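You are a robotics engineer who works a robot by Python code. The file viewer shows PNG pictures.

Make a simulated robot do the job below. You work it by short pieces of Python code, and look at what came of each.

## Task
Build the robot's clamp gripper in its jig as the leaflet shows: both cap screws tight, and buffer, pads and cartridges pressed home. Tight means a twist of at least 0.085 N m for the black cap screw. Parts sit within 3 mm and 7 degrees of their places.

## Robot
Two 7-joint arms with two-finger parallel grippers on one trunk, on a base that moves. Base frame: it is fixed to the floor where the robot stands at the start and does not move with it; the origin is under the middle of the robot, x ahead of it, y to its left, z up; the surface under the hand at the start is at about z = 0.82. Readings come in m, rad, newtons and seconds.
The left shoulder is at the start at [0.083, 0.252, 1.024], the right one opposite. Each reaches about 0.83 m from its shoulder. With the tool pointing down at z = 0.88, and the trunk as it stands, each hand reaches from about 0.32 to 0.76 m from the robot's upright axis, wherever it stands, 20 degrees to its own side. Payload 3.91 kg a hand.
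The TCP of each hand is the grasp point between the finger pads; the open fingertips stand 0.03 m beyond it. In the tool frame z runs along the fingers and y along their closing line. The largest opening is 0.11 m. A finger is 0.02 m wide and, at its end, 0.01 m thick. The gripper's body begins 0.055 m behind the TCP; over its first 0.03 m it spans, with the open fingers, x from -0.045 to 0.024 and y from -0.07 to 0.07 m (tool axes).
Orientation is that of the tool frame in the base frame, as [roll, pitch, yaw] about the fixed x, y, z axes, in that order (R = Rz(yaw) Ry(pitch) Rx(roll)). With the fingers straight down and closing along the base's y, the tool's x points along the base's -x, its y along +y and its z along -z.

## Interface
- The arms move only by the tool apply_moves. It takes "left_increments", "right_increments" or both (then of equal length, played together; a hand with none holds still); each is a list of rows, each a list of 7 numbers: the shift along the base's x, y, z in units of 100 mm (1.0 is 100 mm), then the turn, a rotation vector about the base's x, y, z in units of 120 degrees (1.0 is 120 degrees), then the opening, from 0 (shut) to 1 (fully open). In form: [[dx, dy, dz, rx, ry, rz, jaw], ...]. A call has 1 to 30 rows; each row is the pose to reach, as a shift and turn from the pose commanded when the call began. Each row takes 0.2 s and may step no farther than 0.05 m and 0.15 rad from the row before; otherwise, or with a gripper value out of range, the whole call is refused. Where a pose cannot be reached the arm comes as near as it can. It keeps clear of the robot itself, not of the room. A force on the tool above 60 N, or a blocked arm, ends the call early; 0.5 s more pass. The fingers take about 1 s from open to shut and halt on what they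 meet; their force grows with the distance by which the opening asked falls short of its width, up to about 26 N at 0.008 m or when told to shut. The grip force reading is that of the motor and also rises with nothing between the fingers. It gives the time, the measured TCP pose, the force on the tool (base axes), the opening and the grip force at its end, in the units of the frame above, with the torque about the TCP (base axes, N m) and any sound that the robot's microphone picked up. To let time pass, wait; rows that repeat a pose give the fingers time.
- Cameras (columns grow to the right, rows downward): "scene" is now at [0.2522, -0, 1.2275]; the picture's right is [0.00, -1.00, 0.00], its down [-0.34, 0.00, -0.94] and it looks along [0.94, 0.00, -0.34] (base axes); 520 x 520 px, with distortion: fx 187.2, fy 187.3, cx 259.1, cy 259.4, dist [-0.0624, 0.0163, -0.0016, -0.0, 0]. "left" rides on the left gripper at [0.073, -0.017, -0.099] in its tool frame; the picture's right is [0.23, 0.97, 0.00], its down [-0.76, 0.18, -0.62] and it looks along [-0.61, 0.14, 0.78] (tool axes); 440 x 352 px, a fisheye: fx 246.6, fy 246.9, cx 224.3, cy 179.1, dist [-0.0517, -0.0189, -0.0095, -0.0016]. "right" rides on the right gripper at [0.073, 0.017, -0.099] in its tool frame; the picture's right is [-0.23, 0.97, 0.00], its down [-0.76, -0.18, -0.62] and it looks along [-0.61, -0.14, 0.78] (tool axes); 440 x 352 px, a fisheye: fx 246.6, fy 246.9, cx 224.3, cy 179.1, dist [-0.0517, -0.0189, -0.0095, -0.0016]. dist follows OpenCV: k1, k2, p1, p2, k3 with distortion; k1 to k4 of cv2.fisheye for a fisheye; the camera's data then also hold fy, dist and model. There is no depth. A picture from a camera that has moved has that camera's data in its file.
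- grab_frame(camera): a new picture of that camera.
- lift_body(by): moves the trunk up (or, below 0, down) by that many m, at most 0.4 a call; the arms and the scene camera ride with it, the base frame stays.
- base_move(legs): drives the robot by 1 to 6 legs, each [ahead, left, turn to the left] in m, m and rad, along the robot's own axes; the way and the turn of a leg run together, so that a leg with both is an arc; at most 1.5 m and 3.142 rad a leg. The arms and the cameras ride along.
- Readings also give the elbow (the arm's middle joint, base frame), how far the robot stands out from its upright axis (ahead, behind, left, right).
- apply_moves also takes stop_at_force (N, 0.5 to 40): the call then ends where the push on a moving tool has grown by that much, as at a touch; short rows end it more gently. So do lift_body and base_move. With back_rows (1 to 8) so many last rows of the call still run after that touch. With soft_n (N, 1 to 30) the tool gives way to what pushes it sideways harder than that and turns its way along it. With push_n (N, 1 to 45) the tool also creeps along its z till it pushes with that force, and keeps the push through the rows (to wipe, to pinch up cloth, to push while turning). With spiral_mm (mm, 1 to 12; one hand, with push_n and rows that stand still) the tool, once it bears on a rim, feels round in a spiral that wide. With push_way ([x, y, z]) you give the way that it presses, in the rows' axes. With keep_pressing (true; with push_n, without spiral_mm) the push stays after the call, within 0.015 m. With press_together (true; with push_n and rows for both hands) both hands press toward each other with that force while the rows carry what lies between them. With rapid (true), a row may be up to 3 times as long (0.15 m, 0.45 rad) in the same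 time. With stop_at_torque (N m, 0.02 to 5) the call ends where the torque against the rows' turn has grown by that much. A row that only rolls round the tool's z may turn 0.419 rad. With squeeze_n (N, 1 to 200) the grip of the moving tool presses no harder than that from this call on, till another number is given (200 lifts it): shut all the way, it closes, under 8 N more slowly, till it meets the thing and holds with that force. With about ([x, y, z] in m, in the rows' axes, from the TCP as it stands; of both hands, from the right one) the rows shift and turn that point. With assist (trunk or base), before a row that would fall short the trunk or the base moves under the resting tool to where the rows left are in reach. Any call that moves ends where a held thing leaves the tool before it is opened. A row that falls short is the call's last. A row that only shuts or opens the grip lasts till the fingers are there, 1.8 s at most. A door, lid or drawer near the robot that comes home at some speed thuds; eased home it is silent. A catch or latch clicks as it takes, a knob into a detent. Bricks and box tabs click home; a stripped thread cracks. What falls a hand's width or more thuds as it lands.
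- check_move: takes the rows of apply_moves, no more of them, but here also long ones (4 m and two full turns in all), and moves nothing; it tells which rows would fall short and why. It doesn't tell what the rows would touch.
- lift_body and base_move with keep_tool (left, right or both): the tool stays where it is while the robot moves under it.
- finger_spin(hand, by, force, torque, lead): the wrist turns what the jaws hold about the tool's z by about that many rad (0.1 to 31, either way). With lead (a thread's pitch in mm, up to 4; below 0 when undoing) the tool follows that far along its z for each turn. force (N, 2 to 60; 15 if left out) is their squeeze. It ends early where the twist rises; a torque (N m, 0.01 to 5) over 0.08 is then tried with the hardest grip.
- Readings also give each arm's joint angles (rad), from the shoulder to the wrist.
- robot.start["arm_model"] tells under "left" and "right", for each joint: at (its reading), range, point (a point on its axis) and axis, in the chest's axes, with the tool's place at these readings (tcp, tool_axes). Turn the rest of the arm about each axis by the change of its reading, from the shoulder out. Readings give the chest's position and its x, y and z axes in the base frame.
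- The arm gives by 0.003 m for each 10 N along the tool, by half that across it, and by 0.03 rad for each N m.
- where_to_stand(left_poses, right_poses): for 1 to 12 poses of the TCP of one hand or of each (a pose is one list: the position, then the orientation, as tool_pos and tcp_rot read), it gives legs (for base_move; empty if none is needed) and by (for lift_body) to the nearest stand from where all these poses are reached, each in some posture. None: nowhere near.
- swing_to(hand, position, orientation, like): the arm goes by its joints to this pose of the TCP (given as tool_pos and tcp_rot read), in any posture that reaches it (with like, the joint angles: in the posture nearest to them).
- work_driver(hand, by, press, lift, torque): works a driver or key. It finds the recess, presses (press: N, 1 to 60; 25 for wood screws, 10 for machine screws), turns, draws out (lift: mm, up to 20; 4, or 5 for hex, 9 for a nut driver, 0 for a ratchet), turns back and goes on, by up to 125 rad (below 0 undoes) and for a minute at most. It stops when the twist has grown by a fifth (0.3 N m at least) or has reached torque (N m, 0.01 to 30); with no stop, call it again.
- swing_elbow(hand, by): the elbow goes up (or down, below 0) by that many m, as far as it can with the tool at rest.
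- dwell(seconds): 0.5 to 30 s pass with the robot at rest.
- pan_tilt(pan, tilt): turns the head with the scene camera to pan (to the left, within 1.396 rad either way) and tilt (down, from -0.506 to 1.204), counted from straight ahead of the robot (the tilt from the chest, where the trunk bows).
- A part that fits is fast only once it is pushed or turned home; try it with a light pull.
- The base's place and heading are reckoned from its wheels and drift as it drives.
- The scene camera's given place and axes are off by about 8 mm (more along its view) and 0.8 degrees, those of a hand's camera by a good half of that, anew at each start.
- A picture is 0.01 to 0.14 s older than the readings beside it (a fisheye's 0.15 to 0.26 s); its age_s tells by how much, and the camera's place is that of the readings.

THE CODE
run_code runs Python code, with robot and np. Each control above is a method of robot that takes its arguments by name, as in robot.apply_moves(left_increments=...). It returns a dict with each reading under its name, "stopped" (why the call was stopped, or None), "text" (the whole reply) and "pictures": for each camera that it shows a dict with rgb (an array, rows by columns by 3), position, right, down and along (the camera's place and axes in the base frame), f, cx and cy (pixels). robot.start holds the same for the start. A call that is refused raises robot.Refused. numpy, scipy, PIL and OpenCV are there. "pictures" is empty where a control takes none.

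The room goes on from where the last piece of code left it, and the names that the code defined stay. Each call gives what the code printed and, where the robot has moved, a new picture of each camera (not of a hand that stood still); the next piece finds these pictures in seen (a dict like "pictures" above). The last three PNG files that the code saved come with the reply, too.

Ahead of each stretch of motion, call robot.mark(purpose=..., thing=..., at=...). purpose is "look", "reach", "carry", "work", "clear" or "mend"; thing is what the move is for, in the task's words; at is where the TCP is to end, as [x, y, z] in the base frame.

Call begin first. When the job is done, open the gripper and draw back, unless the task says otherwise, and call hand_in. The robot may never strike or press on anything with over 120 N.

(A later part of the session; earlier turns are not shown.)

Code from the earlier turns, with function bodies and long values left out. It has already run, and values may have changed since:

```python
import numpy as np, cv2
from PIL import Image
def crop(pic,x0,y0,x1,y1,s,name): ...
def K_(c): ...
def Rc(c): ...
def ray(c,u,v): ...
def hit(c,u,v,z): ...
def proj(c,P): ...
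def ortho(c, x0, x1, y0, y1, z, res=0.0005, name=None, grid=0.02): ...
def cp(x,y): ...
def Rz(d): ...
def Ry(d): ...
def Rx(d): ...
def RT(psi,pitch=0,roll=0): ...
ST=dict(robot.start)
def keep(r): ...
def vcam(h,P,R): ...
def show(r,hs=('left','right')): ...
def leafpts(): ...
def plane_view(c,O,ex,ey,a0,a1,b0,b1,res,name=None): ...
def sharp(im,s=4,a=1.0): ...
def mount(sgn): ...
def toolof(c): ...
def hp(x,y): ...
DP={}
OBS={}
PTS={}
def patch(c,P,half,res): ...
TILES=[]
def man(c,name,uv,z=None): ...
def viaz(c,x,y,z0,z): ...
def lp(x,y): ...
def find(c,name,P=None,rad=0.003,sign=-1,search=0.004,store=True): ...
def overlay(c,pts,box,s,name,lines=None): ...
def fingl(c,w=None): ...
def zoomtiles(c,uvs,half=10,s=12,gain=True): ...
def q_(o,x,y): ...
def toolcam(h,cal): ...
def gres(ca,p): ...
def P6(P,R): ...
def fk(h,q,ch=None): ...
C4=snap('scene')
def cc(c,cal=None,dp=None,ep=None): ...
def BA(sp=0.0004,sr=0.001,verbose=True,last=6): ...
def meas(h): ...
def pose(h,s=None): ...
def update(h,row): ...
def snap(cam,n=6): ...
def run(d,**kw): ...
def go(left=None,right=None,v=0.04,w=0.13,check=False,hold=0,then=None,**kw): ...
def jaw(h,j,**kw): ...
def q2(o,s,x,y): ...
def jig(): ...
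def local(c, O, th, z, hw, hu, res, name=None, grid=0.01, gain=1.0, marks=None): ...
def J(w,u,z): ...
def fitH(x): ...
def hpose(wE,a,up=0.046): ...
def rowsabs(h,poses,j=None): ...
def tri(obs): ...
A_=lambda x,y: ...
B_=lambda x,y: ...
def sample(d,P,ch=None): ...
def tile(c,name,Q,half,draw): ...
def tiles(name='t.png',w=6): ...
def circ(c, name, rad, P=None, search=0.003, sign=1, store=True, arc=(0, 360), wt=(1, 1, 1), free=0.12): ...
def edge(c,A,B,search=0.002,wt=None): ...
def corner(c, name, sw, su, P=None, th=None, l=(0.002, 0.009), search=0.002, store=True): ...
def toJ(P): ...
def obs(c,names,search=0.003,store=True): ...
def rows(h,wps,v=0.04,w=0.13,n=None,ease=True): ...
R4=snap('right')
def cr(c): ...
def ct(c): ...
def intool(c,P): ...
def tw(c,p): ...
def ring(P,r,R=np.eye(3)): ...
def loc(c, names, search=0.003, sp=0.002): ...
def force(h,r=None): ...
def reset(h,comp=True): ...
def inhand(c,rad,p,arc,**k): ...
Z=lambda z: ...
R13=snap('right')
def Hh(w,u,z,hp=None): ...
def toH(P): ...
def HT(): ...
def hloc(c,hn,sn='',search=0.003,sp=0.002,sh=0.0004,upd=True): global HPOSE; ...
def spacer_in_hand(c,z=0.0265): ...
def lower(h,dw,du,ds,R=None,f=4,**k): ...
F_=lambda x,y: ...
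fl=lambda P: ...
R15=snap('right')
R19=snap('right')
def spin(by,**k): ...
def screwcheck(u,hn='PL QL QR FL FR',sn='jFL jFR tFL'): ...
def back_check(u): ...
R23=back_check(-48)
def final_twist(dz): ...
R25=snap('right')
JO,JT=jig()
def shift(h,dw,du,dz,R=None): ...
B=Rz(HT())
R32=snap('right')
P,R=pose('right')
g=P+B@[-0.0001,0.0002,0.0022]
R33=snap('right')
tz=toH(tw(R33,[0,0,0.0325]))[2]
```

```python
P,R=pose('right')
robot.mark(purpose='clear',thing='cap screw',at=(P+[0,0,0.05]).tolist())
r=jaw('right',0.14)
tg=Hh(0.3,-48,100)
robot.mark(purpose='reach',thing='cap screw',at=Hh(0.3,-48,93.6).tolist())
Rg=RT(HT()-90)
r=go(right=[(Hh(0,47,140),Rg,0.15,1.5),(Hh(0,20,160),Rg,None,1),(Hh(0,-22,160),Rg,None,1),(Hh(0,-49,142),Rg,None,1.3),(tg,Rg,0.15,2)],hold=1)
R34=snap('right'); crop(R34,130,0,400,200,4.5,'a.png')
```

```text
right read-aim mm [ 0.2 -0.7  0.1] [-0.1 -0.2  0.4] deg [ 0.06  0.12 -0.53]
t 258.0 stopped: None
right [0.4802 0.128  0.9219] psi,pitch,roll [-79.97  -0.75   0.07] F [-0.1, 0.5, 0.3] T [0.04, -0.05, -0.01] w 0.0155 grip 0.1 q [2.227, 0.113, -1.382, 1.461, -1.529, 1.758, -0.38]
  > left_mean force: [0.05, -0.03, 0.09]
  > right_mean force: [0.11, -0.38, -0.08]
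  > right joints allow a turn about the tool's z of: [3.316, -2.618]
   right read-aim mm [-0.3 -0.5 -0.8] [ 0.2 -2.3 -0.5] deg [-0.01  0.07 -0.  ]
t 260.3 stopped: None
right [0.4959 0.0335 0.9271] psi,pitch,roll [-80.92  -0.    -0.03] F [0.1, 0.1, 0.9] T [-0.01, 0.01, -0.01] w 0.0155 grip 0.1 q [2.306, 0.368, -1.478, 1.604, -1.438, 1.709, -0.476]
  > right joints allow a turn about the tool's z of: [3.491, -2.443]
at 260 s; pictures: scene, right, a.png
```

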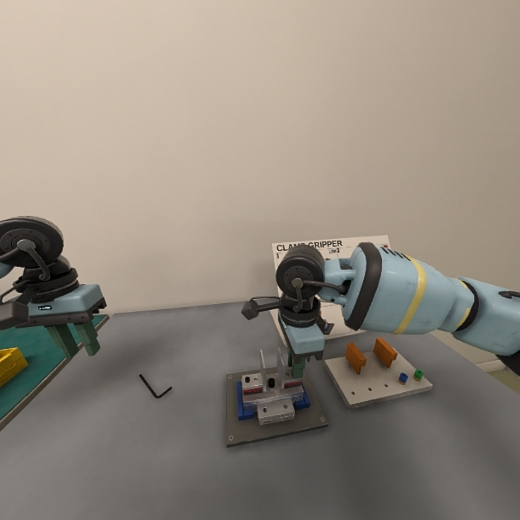

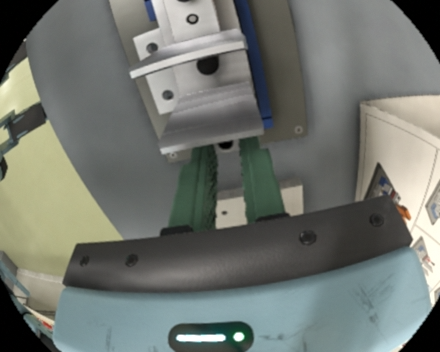

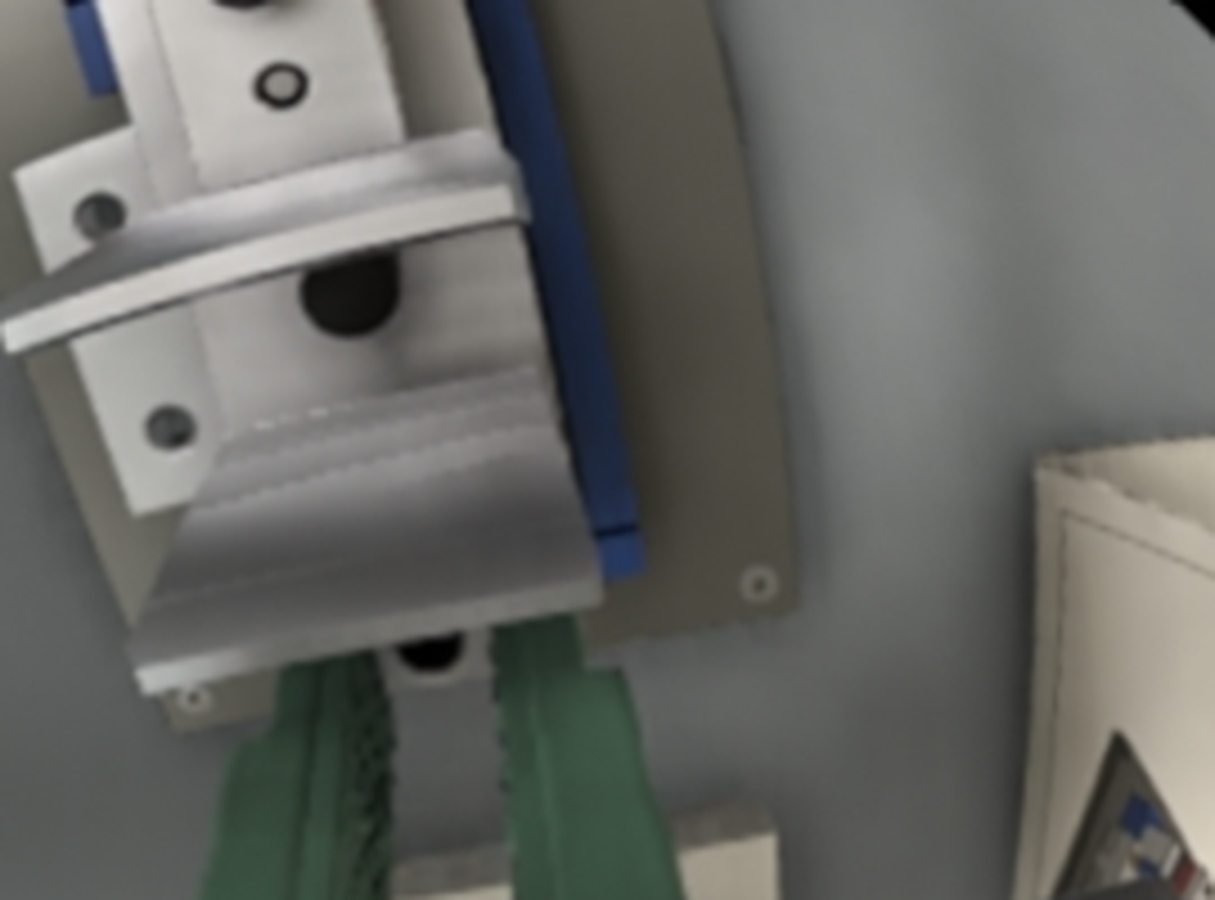

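```python
hloc(R34,'PR QL QR NL','jFR jBR tBL')
print([(z,toH(circ(R34,'top',0.0043,Hh(0,-48,z),store=False,arc=(-150,-15),free=0.02)).round(2)) for z in(65,66)]); TILES.clear()
t=toH(tw(R34,[0,-0.00045,0.0325])); dd=np.array([0,-48,61.2])-t; print(dd); assert np.abs(dd[:2]).max()<2.5
P,R=pose('right'); g=P+B@(dd*[0.8,0.8,1])/1000
r=run({'right':rowsabs('right',[(g,None,0.14),(g,None,0.0)]+[(g,Rz(-a)@R,0.0) for a in(3,7,11)])}); T=[r['right_wrist_torque'][2]]
for i in range(2):
    P,R=pose('right'); r=run({'right':rowsabs('right',[(P,Rz(-3)@R,0.0)])}); T.append(r['right_wrist_torque'][2])
print('twist',T)
R35=snap('right'); hloc(R35,'PR QL QR','jFR'); TILES.clear()
```

```text
94 right dp [ 0.8  1.9  0.7  0.2  0.1 -1.1] housing [ 0.2 -0.2 -8.2] res {'PR': 0.28, 'QL': 0.3, 'QR': 0.28, 'NL': 0.22, 'jFR': 0.3, 'jBR': 0.46, 'tBL': 0.05}
  TCP in housing [  1.8 -46.7 100.4] tip [  1.8 -46.7  67.9] yaw,tilt [-89.78   0.01  -0.03]
[(65, array([  0.01, -48.79,  65.  ])), (66, array([  0.14, -48.18,  66.  ]))]
[-1.33494349 -1.31279903 -6.70757526]
   right read-aim mm [-0.4  1.2 -0.8] [-0.8  1.   0.7] deg [-0.05  0.02  0.12]
t 262.0 stopped: None
right [0.4948 0.0326 0.9204] psi,pitch,roll [-91.88   0.01  -0.03] F [0.1, -1.7, 1.1] T [-0.01, -0.03, 0.06] w 0.0093 grip 25.5 q [2.299, 0.372, -1.487, 1.613, -1.443, 1.696, -0.283]
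  > right joints allow a turn about the tool's z of: [3.316, -2.618]
   right read-aim mm [0.1 0.6 0.5] [-0.5  1.   0.7] deg [-0.28  0.2  -0.05]
t 262.6 stopped: None
right [0.4948 0.0328 0.9206] psi,pitch,roll [-94.89   0.09  -0.08] F [0.6, -2.8, 0.8] T [-0.05, 0.01, 0.02] w 0.0093 grip 26.0 q [2.3, 0.368, -1.489, 1.609, -1.442, 1.7, -0.23]
  > right joints allow a turn about the tool's z of: [3.316, -2.793]
   right read-aim mm [-0.1  1.7  0. ] [-0.5  1.   0.5] deg [-0.19  0.14 -0.02]
t 263.0 stopped: None
right [0.4947 0.0331 0.9206] psi,pitch,roll [-97.89   0.13  -0.1 ] F [0.2, -0.8, -0.5] T [-0.02, -0.01, 0.05] w 0.0094 grip 26.1 q [2.302, 0.368, -1.491, 1.609, -1.44, 1.698, -0.178]
  > right joints allow a turn about the tool's z of: [3.142, -2.793]
twist [0.06, 0.02, 0.05]
95 right dp [-1.7  3.4  0.9  1.1  0.2  0.3] housing [  0.2  -0.2 -18.3] res {'PR': 1.23, 'QL': 0.2, 'QR': 1.18, 'jFR': 0.08}
  TCP in housing [ -1.2 -45.1  94. ] tip [ -1.3 -45.1  61.5] yaw,tilt [-106.1    -0.07   -0.12]
at 263 s; pictures: scene, right
```

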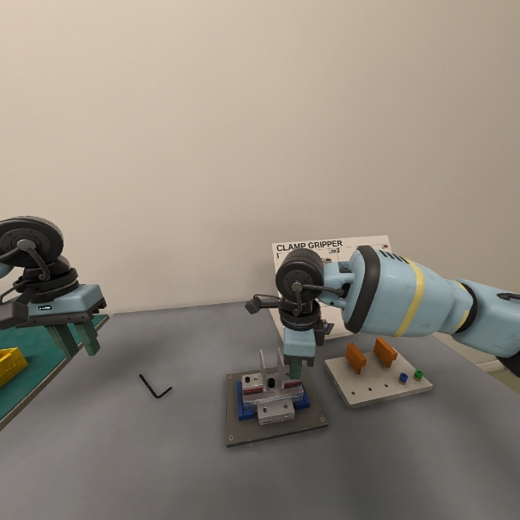

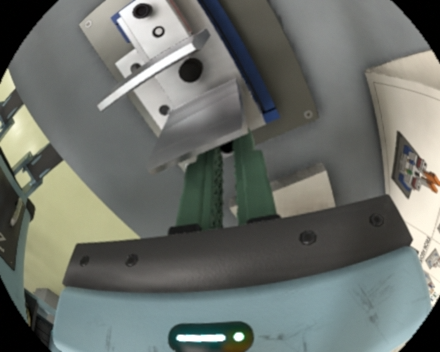

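```python
HPOSE=np.array([0.0004,-0.0002,-0.003]); DP.pop(R35['id'])
hloc(R35,'PR QL NL','jBR tBL jFL',sh=0.0008); tiles()
print(toH(circ(R35,'top',0.0043,Hh(0,-48,65.8),store=False,arc=(-170,-50),free=0.02)),inhand(R35,0.0043,[0,0,0.028],(-170,-50)))
C35=snap('scene'); hloc(C35,'PL PR QL QR FL','jFL jFR jBL',sh=0.001,upd=False); TILES.clear()
crop(R35,130,40,330,200,6,'a.png')
```

```text
95 right dp [-0.2  2.5  0.4  0.9 -0.7 15.2] housing [  1.6   0.8 -36.2] res {'PR': 0.95, 'QL': 2.19, 'NL': 0.32, 'jBR': 0.57, 'tBL': 0.15, 'jFL': 0.19}
  TCP in housing [  0.7 -47.8  93.5] tip [  0.7 -47.8  61. ] yaw,tilt [-104.22   -0.07   -0.06]
[  0.195996   -48.10423564  65.8       ] [-0.61 -0.43 28.  ]
96 scene dp [-0.2  0.7 -0.3  0.   0.2  0.2] housing [  0.8  -0.1 -32.8] res {'PL': 0.75, 'PR': 0.29, 'QL': 0.26, 'QR': 0.22, 'FL': 0.08, 'jFL': 0.02, 'jFR': 0.04, 'jBL': 0.09}
at 263 s; pictures: t.png, a.png
```

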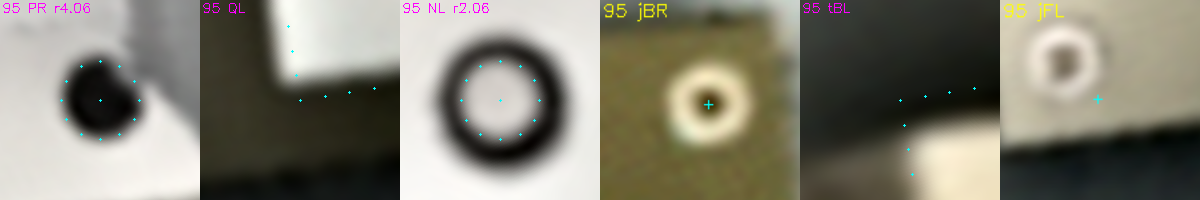

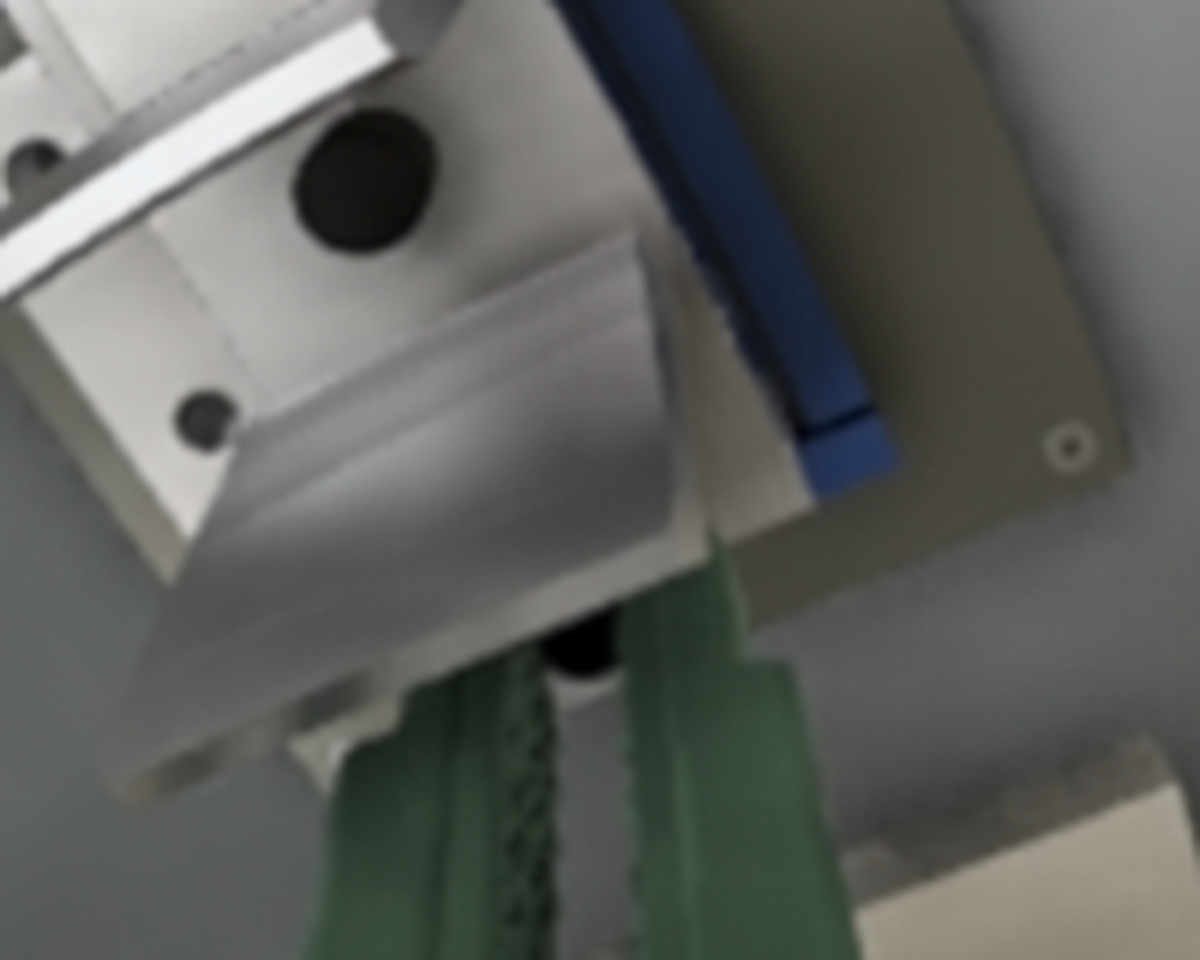

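```python
T=[]
for i in range(6):
    P,R=pose('right'); r=run({'right':rowsabs('right',[(P,Rz(-4.5)@R,0.0),(P,Rz(-9)@R,0.0)])}); T.append((r['right_wrist_torque'][2],r['right_gripper_width']))
    if np.linalg.norm(r['right_contact_force'])>8 or (len(T)>=2 and T[-1][0]+T[-2][0]>0.25): break
print('twist',T)
```

```text
right read-aim mm [-1.   0.4  0.1] [ 0.7  0.6 -0.1] deg [-0.06  0.17 -0.21]
t 263.7 stopped: None
right [0.4947 0.0332 0.9206] psi,pitch,roll [-106.93    0.15   -0.13] F [0.4, -0.7, 2.7] T [-0.02, -0.02, 0.02] w 0.0093 grip 25.9 q [2.325, 0.37, -1.518, 1.609, -1.421, 1.676, -0.023]
  > right joints allow a turn about the tool's z of: [3.316, -2.967]
   right read-aim mm [-0.2 -0.   1. ] [ 0.6 -0.7 -0.2] deg [ 0.16 -0.   -0.12]
t 264.5 stopped: None
right [0.4947 0.0332 0.9206] psi,pitch,roll [-115.93    0.15   -0.13] F [0.3, -0.4, 3.7] T [0.03, 0.01, 0.02] w 0.0086 grip 25.6 q [2.327, 0.375, -1.522, 1.613, -1.417, 1.669, 0.134]
  > right joints allow a turn about the tool's z of: [3.142, -3.142]
   right read-aim mm [ 1.3 -0.5  0.7] [ 0.9 -0.5 -0.3] deg [ 0.17  0.29 -0.09]
t 265.2 stopped: None
right [0.4949 0.0331 0.9207] psi,pitch,roll [-124.95    0.15   -0.19] F [-1.1, 1.1, 0.4] T [-0.01, 0.06, 0.11] w 0.0084 grip 26.1 q [2.328, 0.374, -1.525, 1.607, -1.412, 1.667, 0.288]
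  > right joints allow a turn about the tool's z of: [2.793, -3.316]
   right read-aim mm [ 2.   0.7 -0.7] [ 1.6 -0.5 -0.1] deg [0.13 0.01 0.18]
t 265.8 stopped: None
right [0.4952 0.0331 0.9206] psi,pitch,roll [-133.92    0.14   -0.21] F [-2.5, 1.5, -0.5] T [0.02, 0.09, 0.08] w 0.0085 grip 26.2 q [2.332, 0.374, -1.531, 1.609, -1.412, 1.662, 0.44]
  > right joints allow a turn about the tool's z of: [2.618, -3.316]
   right read-aim mm [0.9 1.  0.4] [ 1.6 -0.5  0. ] deg [-0.14  0.03  0.04]
t 266.6 stopped: None
right [0.4954 0.0332 0.9206] psi,pitch,roll [-142.91    0.16   -0.19] F [-0.2, 1.3, 0.7] T [0.07, 0.01, 0.1] w 0.0088 grip 25.5 q [2.335, 0.372, -1.536, 1.606, -1.408, 1.662, 0.599]
  > right joints allow a turn about the tool's z of: [2.443, -3.491]
   right read-aim mm [ 0.2 -0.3  0. ] [ 0.9 -1.1 -0. ] deg [0.29 0.17 0.03]
t 267.3 stopped: None
right [0.4954 0.0332 0.9206] psi,pitch,roll [-151.91    0.16   -0.19] F [-0.5, 3.2, 0.4] T [0.09, -0.01, 0.05] w 0.0089 grip 26.2 q [2.337, 0.377, -1.538, 1.611, -1.403, 1.655, 0.754]
  > right joints allow a turn about the tool's z of: [2.269, -3.665]
twist [(0.02, 0.0093), (0.02, 0.0086), (0.11, 0.0084), (0.08, 0.0085), (0.1, 0.0088), (0.05, 0.0089)]
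at 267 s; pictures: scene, right
```

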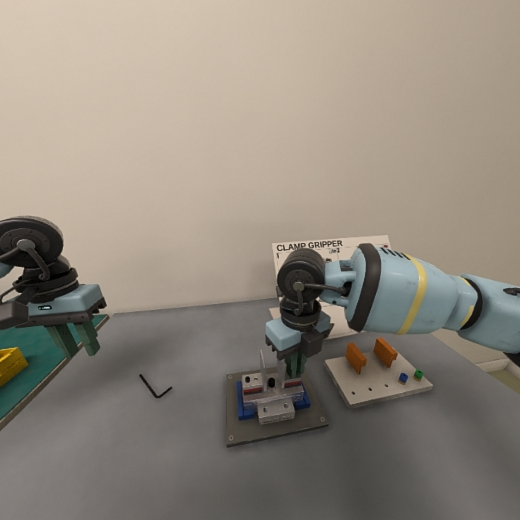

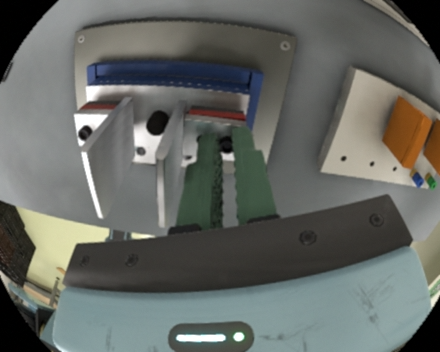

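```python
C36=snap('scene'); hloc(C36,'PR QL QR FL FR','jFL jFR jBL',sh=0.002); TILES.clear()
def vslice(c,O,th,a0,a1,z0,z1,res,grid=0.005,gain=1.3):
    # upright plane through O along heading th
    ex=Rz(th)@[1,0,0]; im=plane_view(cc(c),[O[0],O[1],0],ex,[0,0,1],a0,a1,z0,z1,res)
    im=np.ascontiguousarray(np.clip(255*(im/255.)**(1/gain),0,255).astype(np.uint8)); ov=im.copy()
    for z in np.arange(np.ceil(z0/grid)*grid,z1,grid):
        r=int(round((z1-z)/res)); cv2.line(ov,(0,r),(im.shape[1],r),(0,255,255),1)
        for o in(im,ov): cv2.putText(o,'%d'%round(z*1000),(2,r-2),0,0.35,(0,255,255),1)
    for a in np.arange(np.ceil(a0/grid)*grid,a1,grid):
        r=int(round((a-a0)/res)); cv2.line(ov,(r,0),(r,im.shape[0]),(0,255,255),1)
        for o in(im,ov): cv2.putText(o,'%d'%round(a*1000),(r+2,12),0,0.35,(0,255,255),1)
    return cv2.addWeighted(im,0.82,ov,0.18,0)
Image.fromarray(np.vstack([np.hstack([local(c,J(0.028,-0.21,0),JT,0.88,0.035,0.02,0.00013,grid=0.005,gain=1.3) for c in(R13,R25,R23,C4)]),np.hstack([local(c,J(0.028,-0.29,0),JT,0.88,0.035,0.02,0.00013,grid=0.005,gain=1.3) for c in(R13,R15,R19,C4)])])).save('a.png')
Image.fromarray(np.hstack([vslice(c,J(0.003,u,0),JT-90,-0.015,0.015,0.825,0.89,0.0001) for c,u in((R13,-0.21),(R4,-0.21),(R15,-0.29),(C4,-0.21),(C4,-0.29))])).save('b.png')
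crop(R15,70,180,150,250,14,'c.png')
```

```text
97 scene dp [-0.2  0.6 -0.4  0.4  0.1  0. ] housing [  1.1  -0.1 -29.4] res {'PR': 0.54, 'QL': 0.18, 'QR': 0.08, 'FL': 0.06, 'FR': 0.12, 'jFL': 0.05, 'jFR': 0.05, 'jBL': 0.05}
at 267 s; pictures: a.png, b.png, c.png
```

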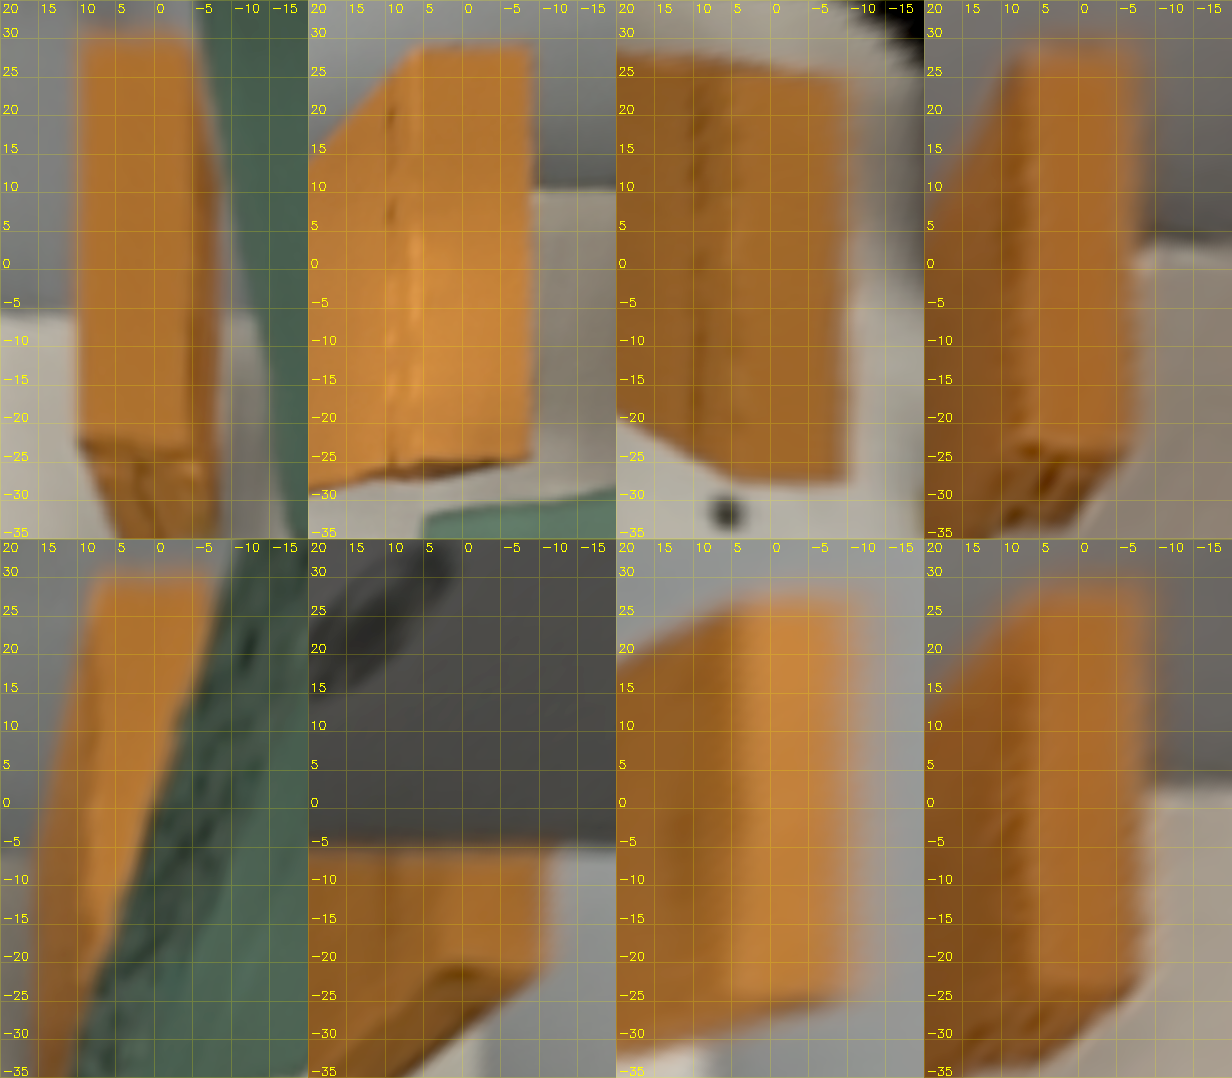

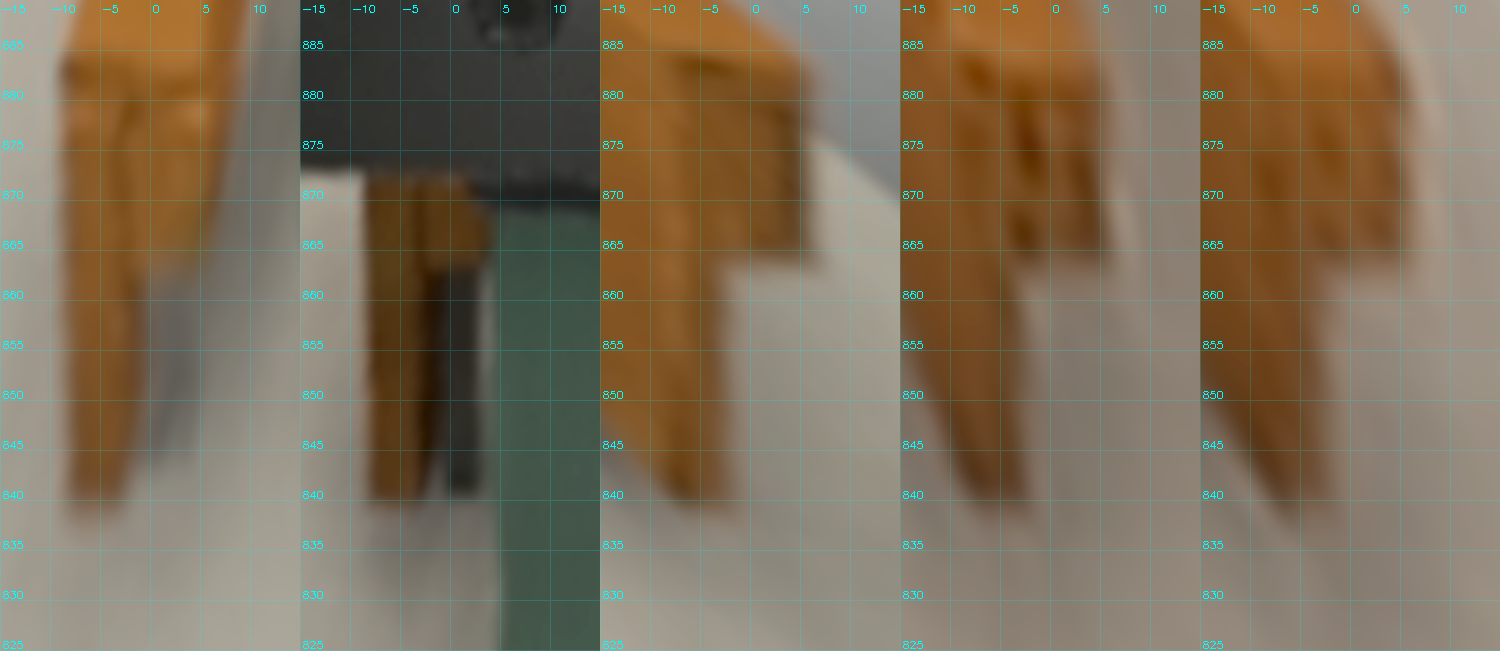

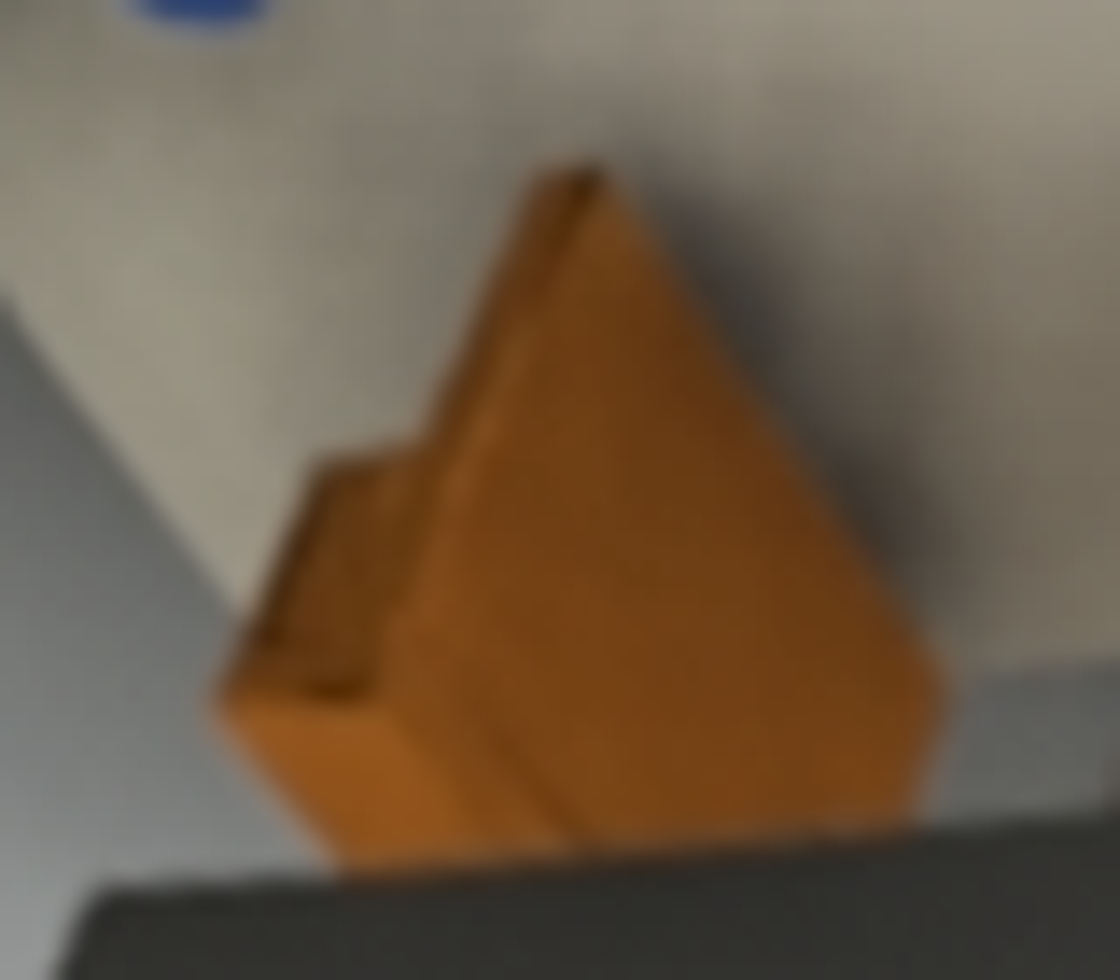

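```python
P,R=pose('right')
robot.mark(purpose='clear',thing='cap screw',at=(P+[0,0,0.015]).tolist())
r=jaw('right',0.13)
pd1=J(0.030,-0.2086,0.8985)
robot.mark(purpose='reach',thing='pad',at=pd1.tolist())
r=go(right=[(P+[0,-0.002,0.016],None,0.14,1.2),(pd1+[-0.008,0.018,0.055],RT(JT-178),0.27),(pd1+[0,0,0.024],RT(JT-180),0.28,1.6)],hold=1)
R36=snap('right'); C37=snap('scene'); crop(R36,110,0,350,220,5,'a.png')
local(R36,R36['tp'],JT-180,0.882,0.04,0.03,0.00008,'b.png',grid=0.005);
for n in 'jFR jBR tFL tBL tFR tBR oS1 oB blue green'.split(): print(n,proj(cc(R36),PTS[n]))
```

```text
right read-aim mm [ 1.1 -0.9 -0.2] [ 0.5 -1.1  0.1] deg [-0.02 -0.2  -0.25]
t 267.8 stopped: None
right [0.4955 0.033  0.9206] psi,pitch,roll [-151.96    0.13   -0.17] F [-0.1, 0.2, -0.3] T [-0.02, 0.0, 0.0] w 0.0138 grip 0.0 q [2.339, 0.377, -1.539, 1.613, -1.408, 1.655, 0.759]
  > left_mean force: [0.03, 0.16, -0.3]
  > right_mean force: [0.09, 1.12, 0.5]
  > right joints allow a turn about the tool's z of: [2.269, -3.665]
   right read-aim mm [ 0.9  0.4 -1.6] [-0.  -0.7 -1.6] deg [-0.12  0.17 -0.08]
t 270.3 stopped: None
right [ 0.5509 -0.1196  0.9219] psi,pitch,roll [-170.76    0.07    0.03] F [-0.5, -0.1, 0.1] T [-0.02, -0.01, 0.01] w 0.0319 grip 0.0 q [2.342, 0.658, -1.569, 1.525, -1.438, 1.688, 0.716]
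  > right joints allow a turn about the tool's z of: [2.269, -3.665]
jFR [[140.36594033 205.44960748]]
jBR [[ 91.14024769 112.95577524]]
tFL [[187.92983164 192.78601237]]
tBL [[147.35001844  93.56739042]]
tFR [[372.30286806 157.91315623]]
tBR [[376.59864864  60.34139521]]
oS1 [[200.94115916 174.04307198]]
oB [[283.6507099  158.22704202]]
blue [[330.53036295 163.31233628]]
green [[367.44388021 156.28292534]]
at 270 s; pictures: scene, right, a.png, b.png
```

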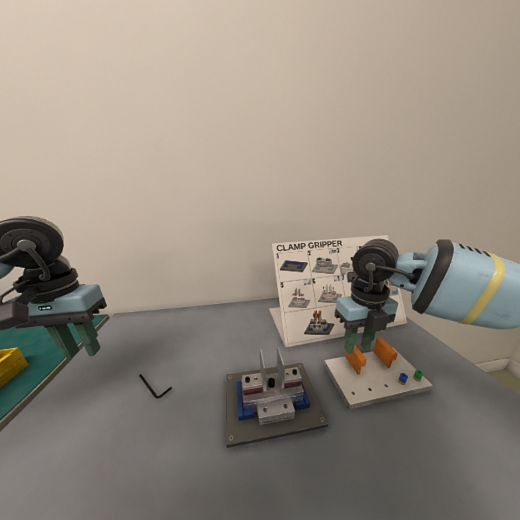

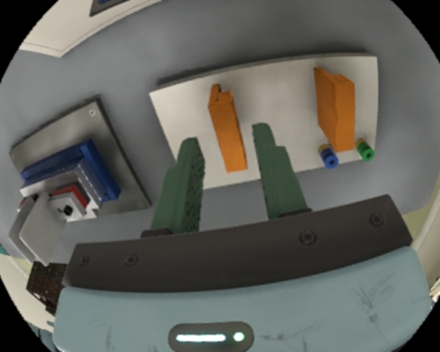

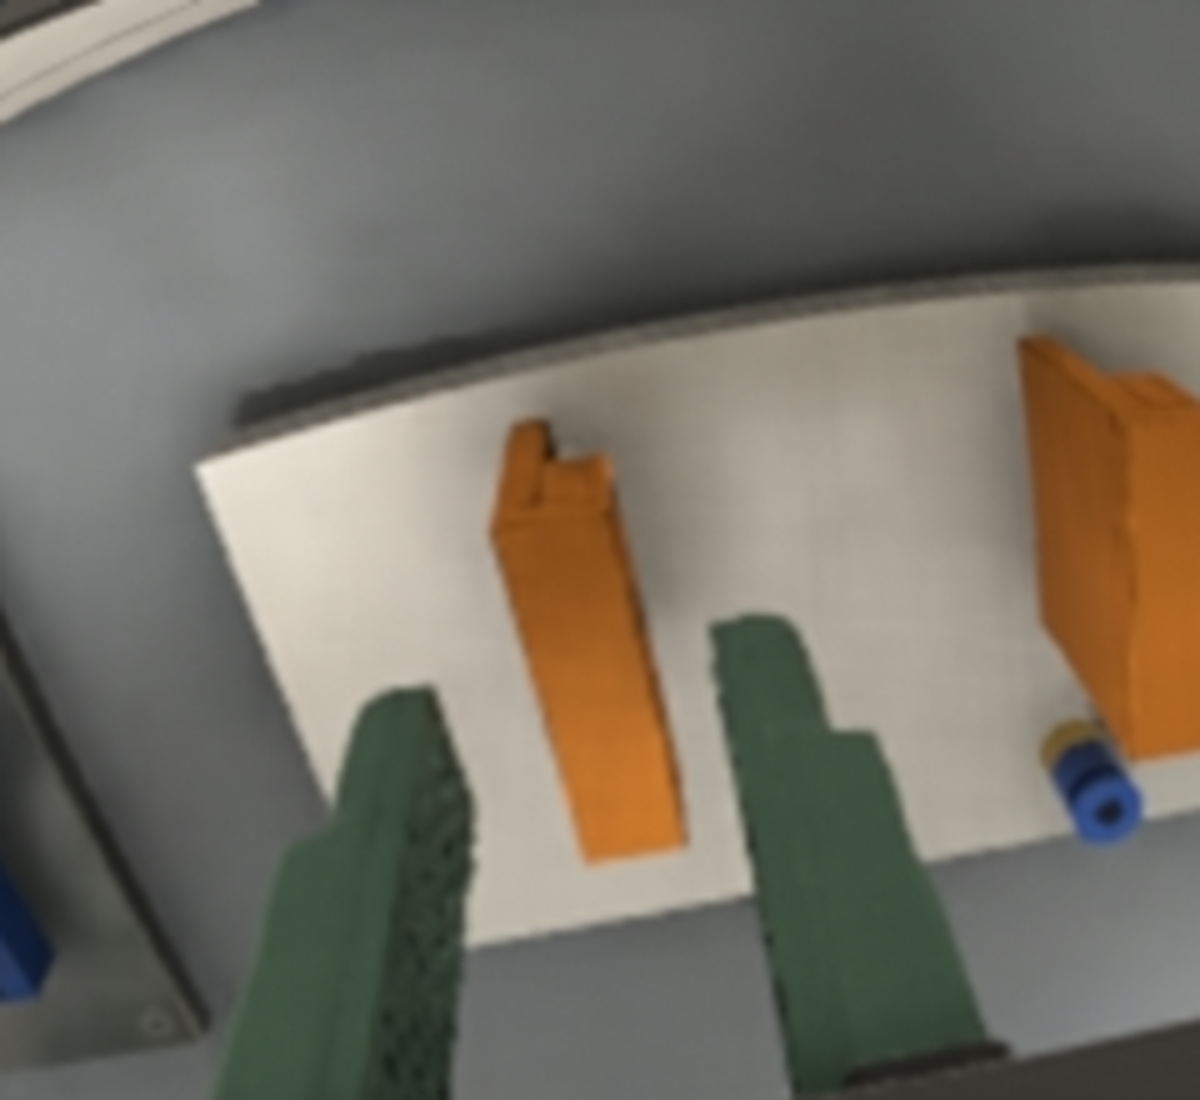

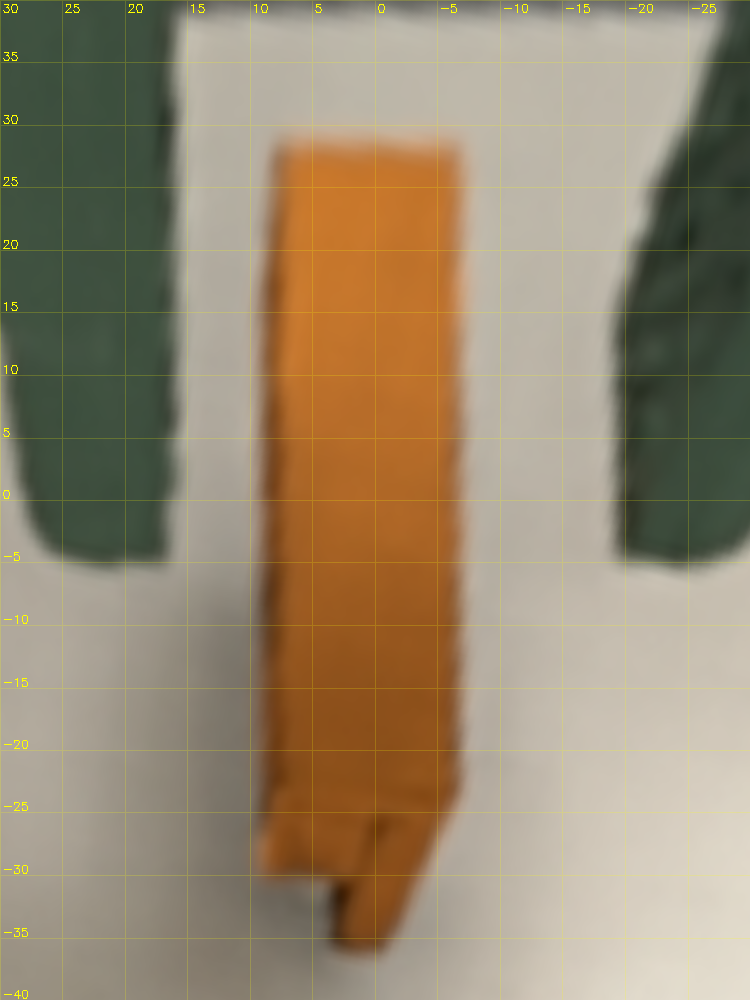

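```python
PTS['tBR']=PTS['tFR']+PTS['tBL']-PTS['tFL']
for k in[(2,'tBR'),(14,'tBR')]: OBS.pop(k,None)
loc(R36,'jFR jBR tBL tBR blue green')
OR=(1,0,-1)
def oedge(c,A,B,s=0.003): return np.array(A)/2+np.array(B)/2+edge(c,A,B,s)
for z in(0.882,0.884):
    print(z,'front by R36',toJ(oedge(R36,J(0.003,-0.213,z),J(0.003,-0.204,z))).round(4),'front by R25',toJ(corner(R25,'c',1,1,J(0.003,-0.2155,z),store=False)).round(4),'back by R25',toJ(corner(R25,'c',-1,1,J(0.055,-0.2155,z),store=False)).round(4),'back by R13',toJ(corner(R13,'c',-1,-1,J(0.056,-0.201,z),store=False)).round(4),'side R36',toJ(oedge(R36,J(0.01,-0.2015,z),J(0.04,-0.2015,z))).round(4))
for z in(0.862,0.864): print(z,'cap bottom back',toJ(oedge(R36,J(0.054,-0.2145,z),J(0.054,-0.2105,z))).round(4),'front R4',toJ(oedge(R4,J(0.003,-0.212,z),J(0.003,-0.209,z),0.002)).round(4))
for z in(0.838,0.84): print(z,'skirt bottom back',toJ(oedge(R36,J(0.054,-0.206,z),J(0.054,-0.203,z))).round(4),'front R4',toJ(oedge(R4,J(0.003,-0.206,z),J(0.003,-0.203,z),0.002)).round(4))
TILES.clear()
for c in(R19,R34,R32):
    pass
print(toJ(ct(R36)))
```

```text
98 right {'jFR': [1.5, -1.5], 'jBR': [0.4, -1.0], 'tBL': [0.6, -1.1], 'tBR': [0.8, -0.6], 'blue': [1.2, -0.9], 'green': [1.3, -0.7]}
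  dp [-0.6  0.9  0.4 -0.5  1.  -1. ] res {'jFR': 0.35, 'jBR': 0.25, 'tBL': 0.12, 'tBR': 0.07, 'blue': 0.11, 'green': 0.12}
  tool in jig [ 0.0296 -0.2077  0.9223] tip [ 0.0295 -0.2077  0.8895]
0.882 front by R36 [ 0.0009 -0.2085  0.882 ] front by R25 [ 0.0014 -0.2171  0.882 ] back by R25 [ 0.0557 -0.2171  0.882 ] back by R13 [ 0.0564 -0.2008  0.882 ] side R36 [ 0.025  -0.2008  0.882 ]
0.884 front by R36 [ 0.0023 -0.2085  0.884 ] front by R25 [ 0.0013 -0.2159  0.884 ] back by R25 [ 0.0544 -0.2159  0.884 ] back by R13 [ 0.0549 -0.2013  0.884 ] side R36 [ 0.025  -0.2011  0.884 ]
0.862 cap bottom back [ 0.0531 -0.2125  0.862 ] front R4 [ 0.0044 -0.2105  0.862 ]
0.864 cap bottom back [ 0.0537 -0.2125  0.864 ] front R4 [ 0.0022 -0.2105  0.864 ]
0.838 skirt bottom back [ 0.0535 -0.2045  0.838 ] front R4 [ 0.0042 -0.2045  0.838 ]
0.84 skirt bottom back [ 0.054  -0.2045  0.84  ] front R4 [ 0.0025 -0.2045  0.84  ]
[ 0.02960714 -0.20767711  0.92233358]
at 270 s; pictures: none, as the robot has not moved
```

```python
P,R=pose('right'); g=P+Rz(JT)@[-0.0011,-0.001,-0.0218]
r=run({'right':rowsabs('right',[(P+(g-P)*0.5,None,0.26),(P+(g-P)*0.93,None,0.22),(g,None,0.19),(g,None,0.0)])})
assert 0.011<ST['right_gripper_width']<0.016
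P,R=pose('right'); tg=Hh(0,13.8,157)
robot.mark(purpose='carry',thing='pad',at=Hh(0,16.5,132).tolist())
r=go(right=[(P+[0,0,0.022],None,None,2),(P+[0,0.001,0.056],None,None,1.3),(P+[-0.03,0.05,0.10],RT(-110),None),(Hh(0,-60,190),RT(-45),None)],w=0.14)
r=go(right=[(Hh(0,5,190),RT(HT()-2),None),(Hh(0,13,174),RT(HT()),None,1.5),(tg,RT(HT()),None,1.5)],w=0.14,hold=1)
R37=snap('right'); C38=snap('scene'); crop(R37,120,20,340,210,5.5,'a.png'); crop(C38,235,310,315,400,12,'b.png')
```

```text
right read-aim mm [0.5 0.2 0.9] [ 0.6 -0.1  0.6] deg [ 0.07 -0.17  0.09]
t 271.6 stopped: None
right [ 0.5501 -0.1207  0.9003] psi,pitch,roll [-170.73    0.02    0.02] F [0.7, 2.2, 0.1] T [0.11, -0.03, -0.01] w 0.0142 grip 25.6 q [2.307, 0.672, -1.58, 1.545, -1.466, 1.649, 0.717]
  > right joints allow a turn about the tool's z of: [2.269, -3.665]
   right read-aim mm [-0.8  1.2 -0.5] [-0.4  0.4  0.4] deg [ 0.02 -0.11 -0.24]
t 276.3 stopped: None
right [0.4963 0.0225 1.0174] psi,pitch,roll [-45.1    0.03   0.04] F [-0.9, 0.2, -0.6] T [-0.02, 0.0, -0.03] w 0.0141 grip 25.5 q [2.485, 0.358, -1.461, 1.499, -1.286, 1.805, -1.159]
  > right joints allow a turn about the tool's z of: [4.363, -1.745]
   right read-aim mm [-2.2 -1.3 -0.4] [ 0.1 -1.6  0.1] deg [-0.02  0.09 -0.17]
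t 279.0 stopped: None
right [0.4864 0.0947 0.9843] psi,pitch,roll [ 7.51 -0.04 -0.  ] F [0.7, -0.2, -0.6] T [-0.04, 0.02, 0.01] w 0.0141 grip 26.1 q [2.431, 0.19, -1.475, 1.445, -1.328, 1.744, -1.979]
  > right joints allow a turn about the tool's z of: [5.236, -1.047]
at 279 s; pictures: scene, right, a.png, b.png
```

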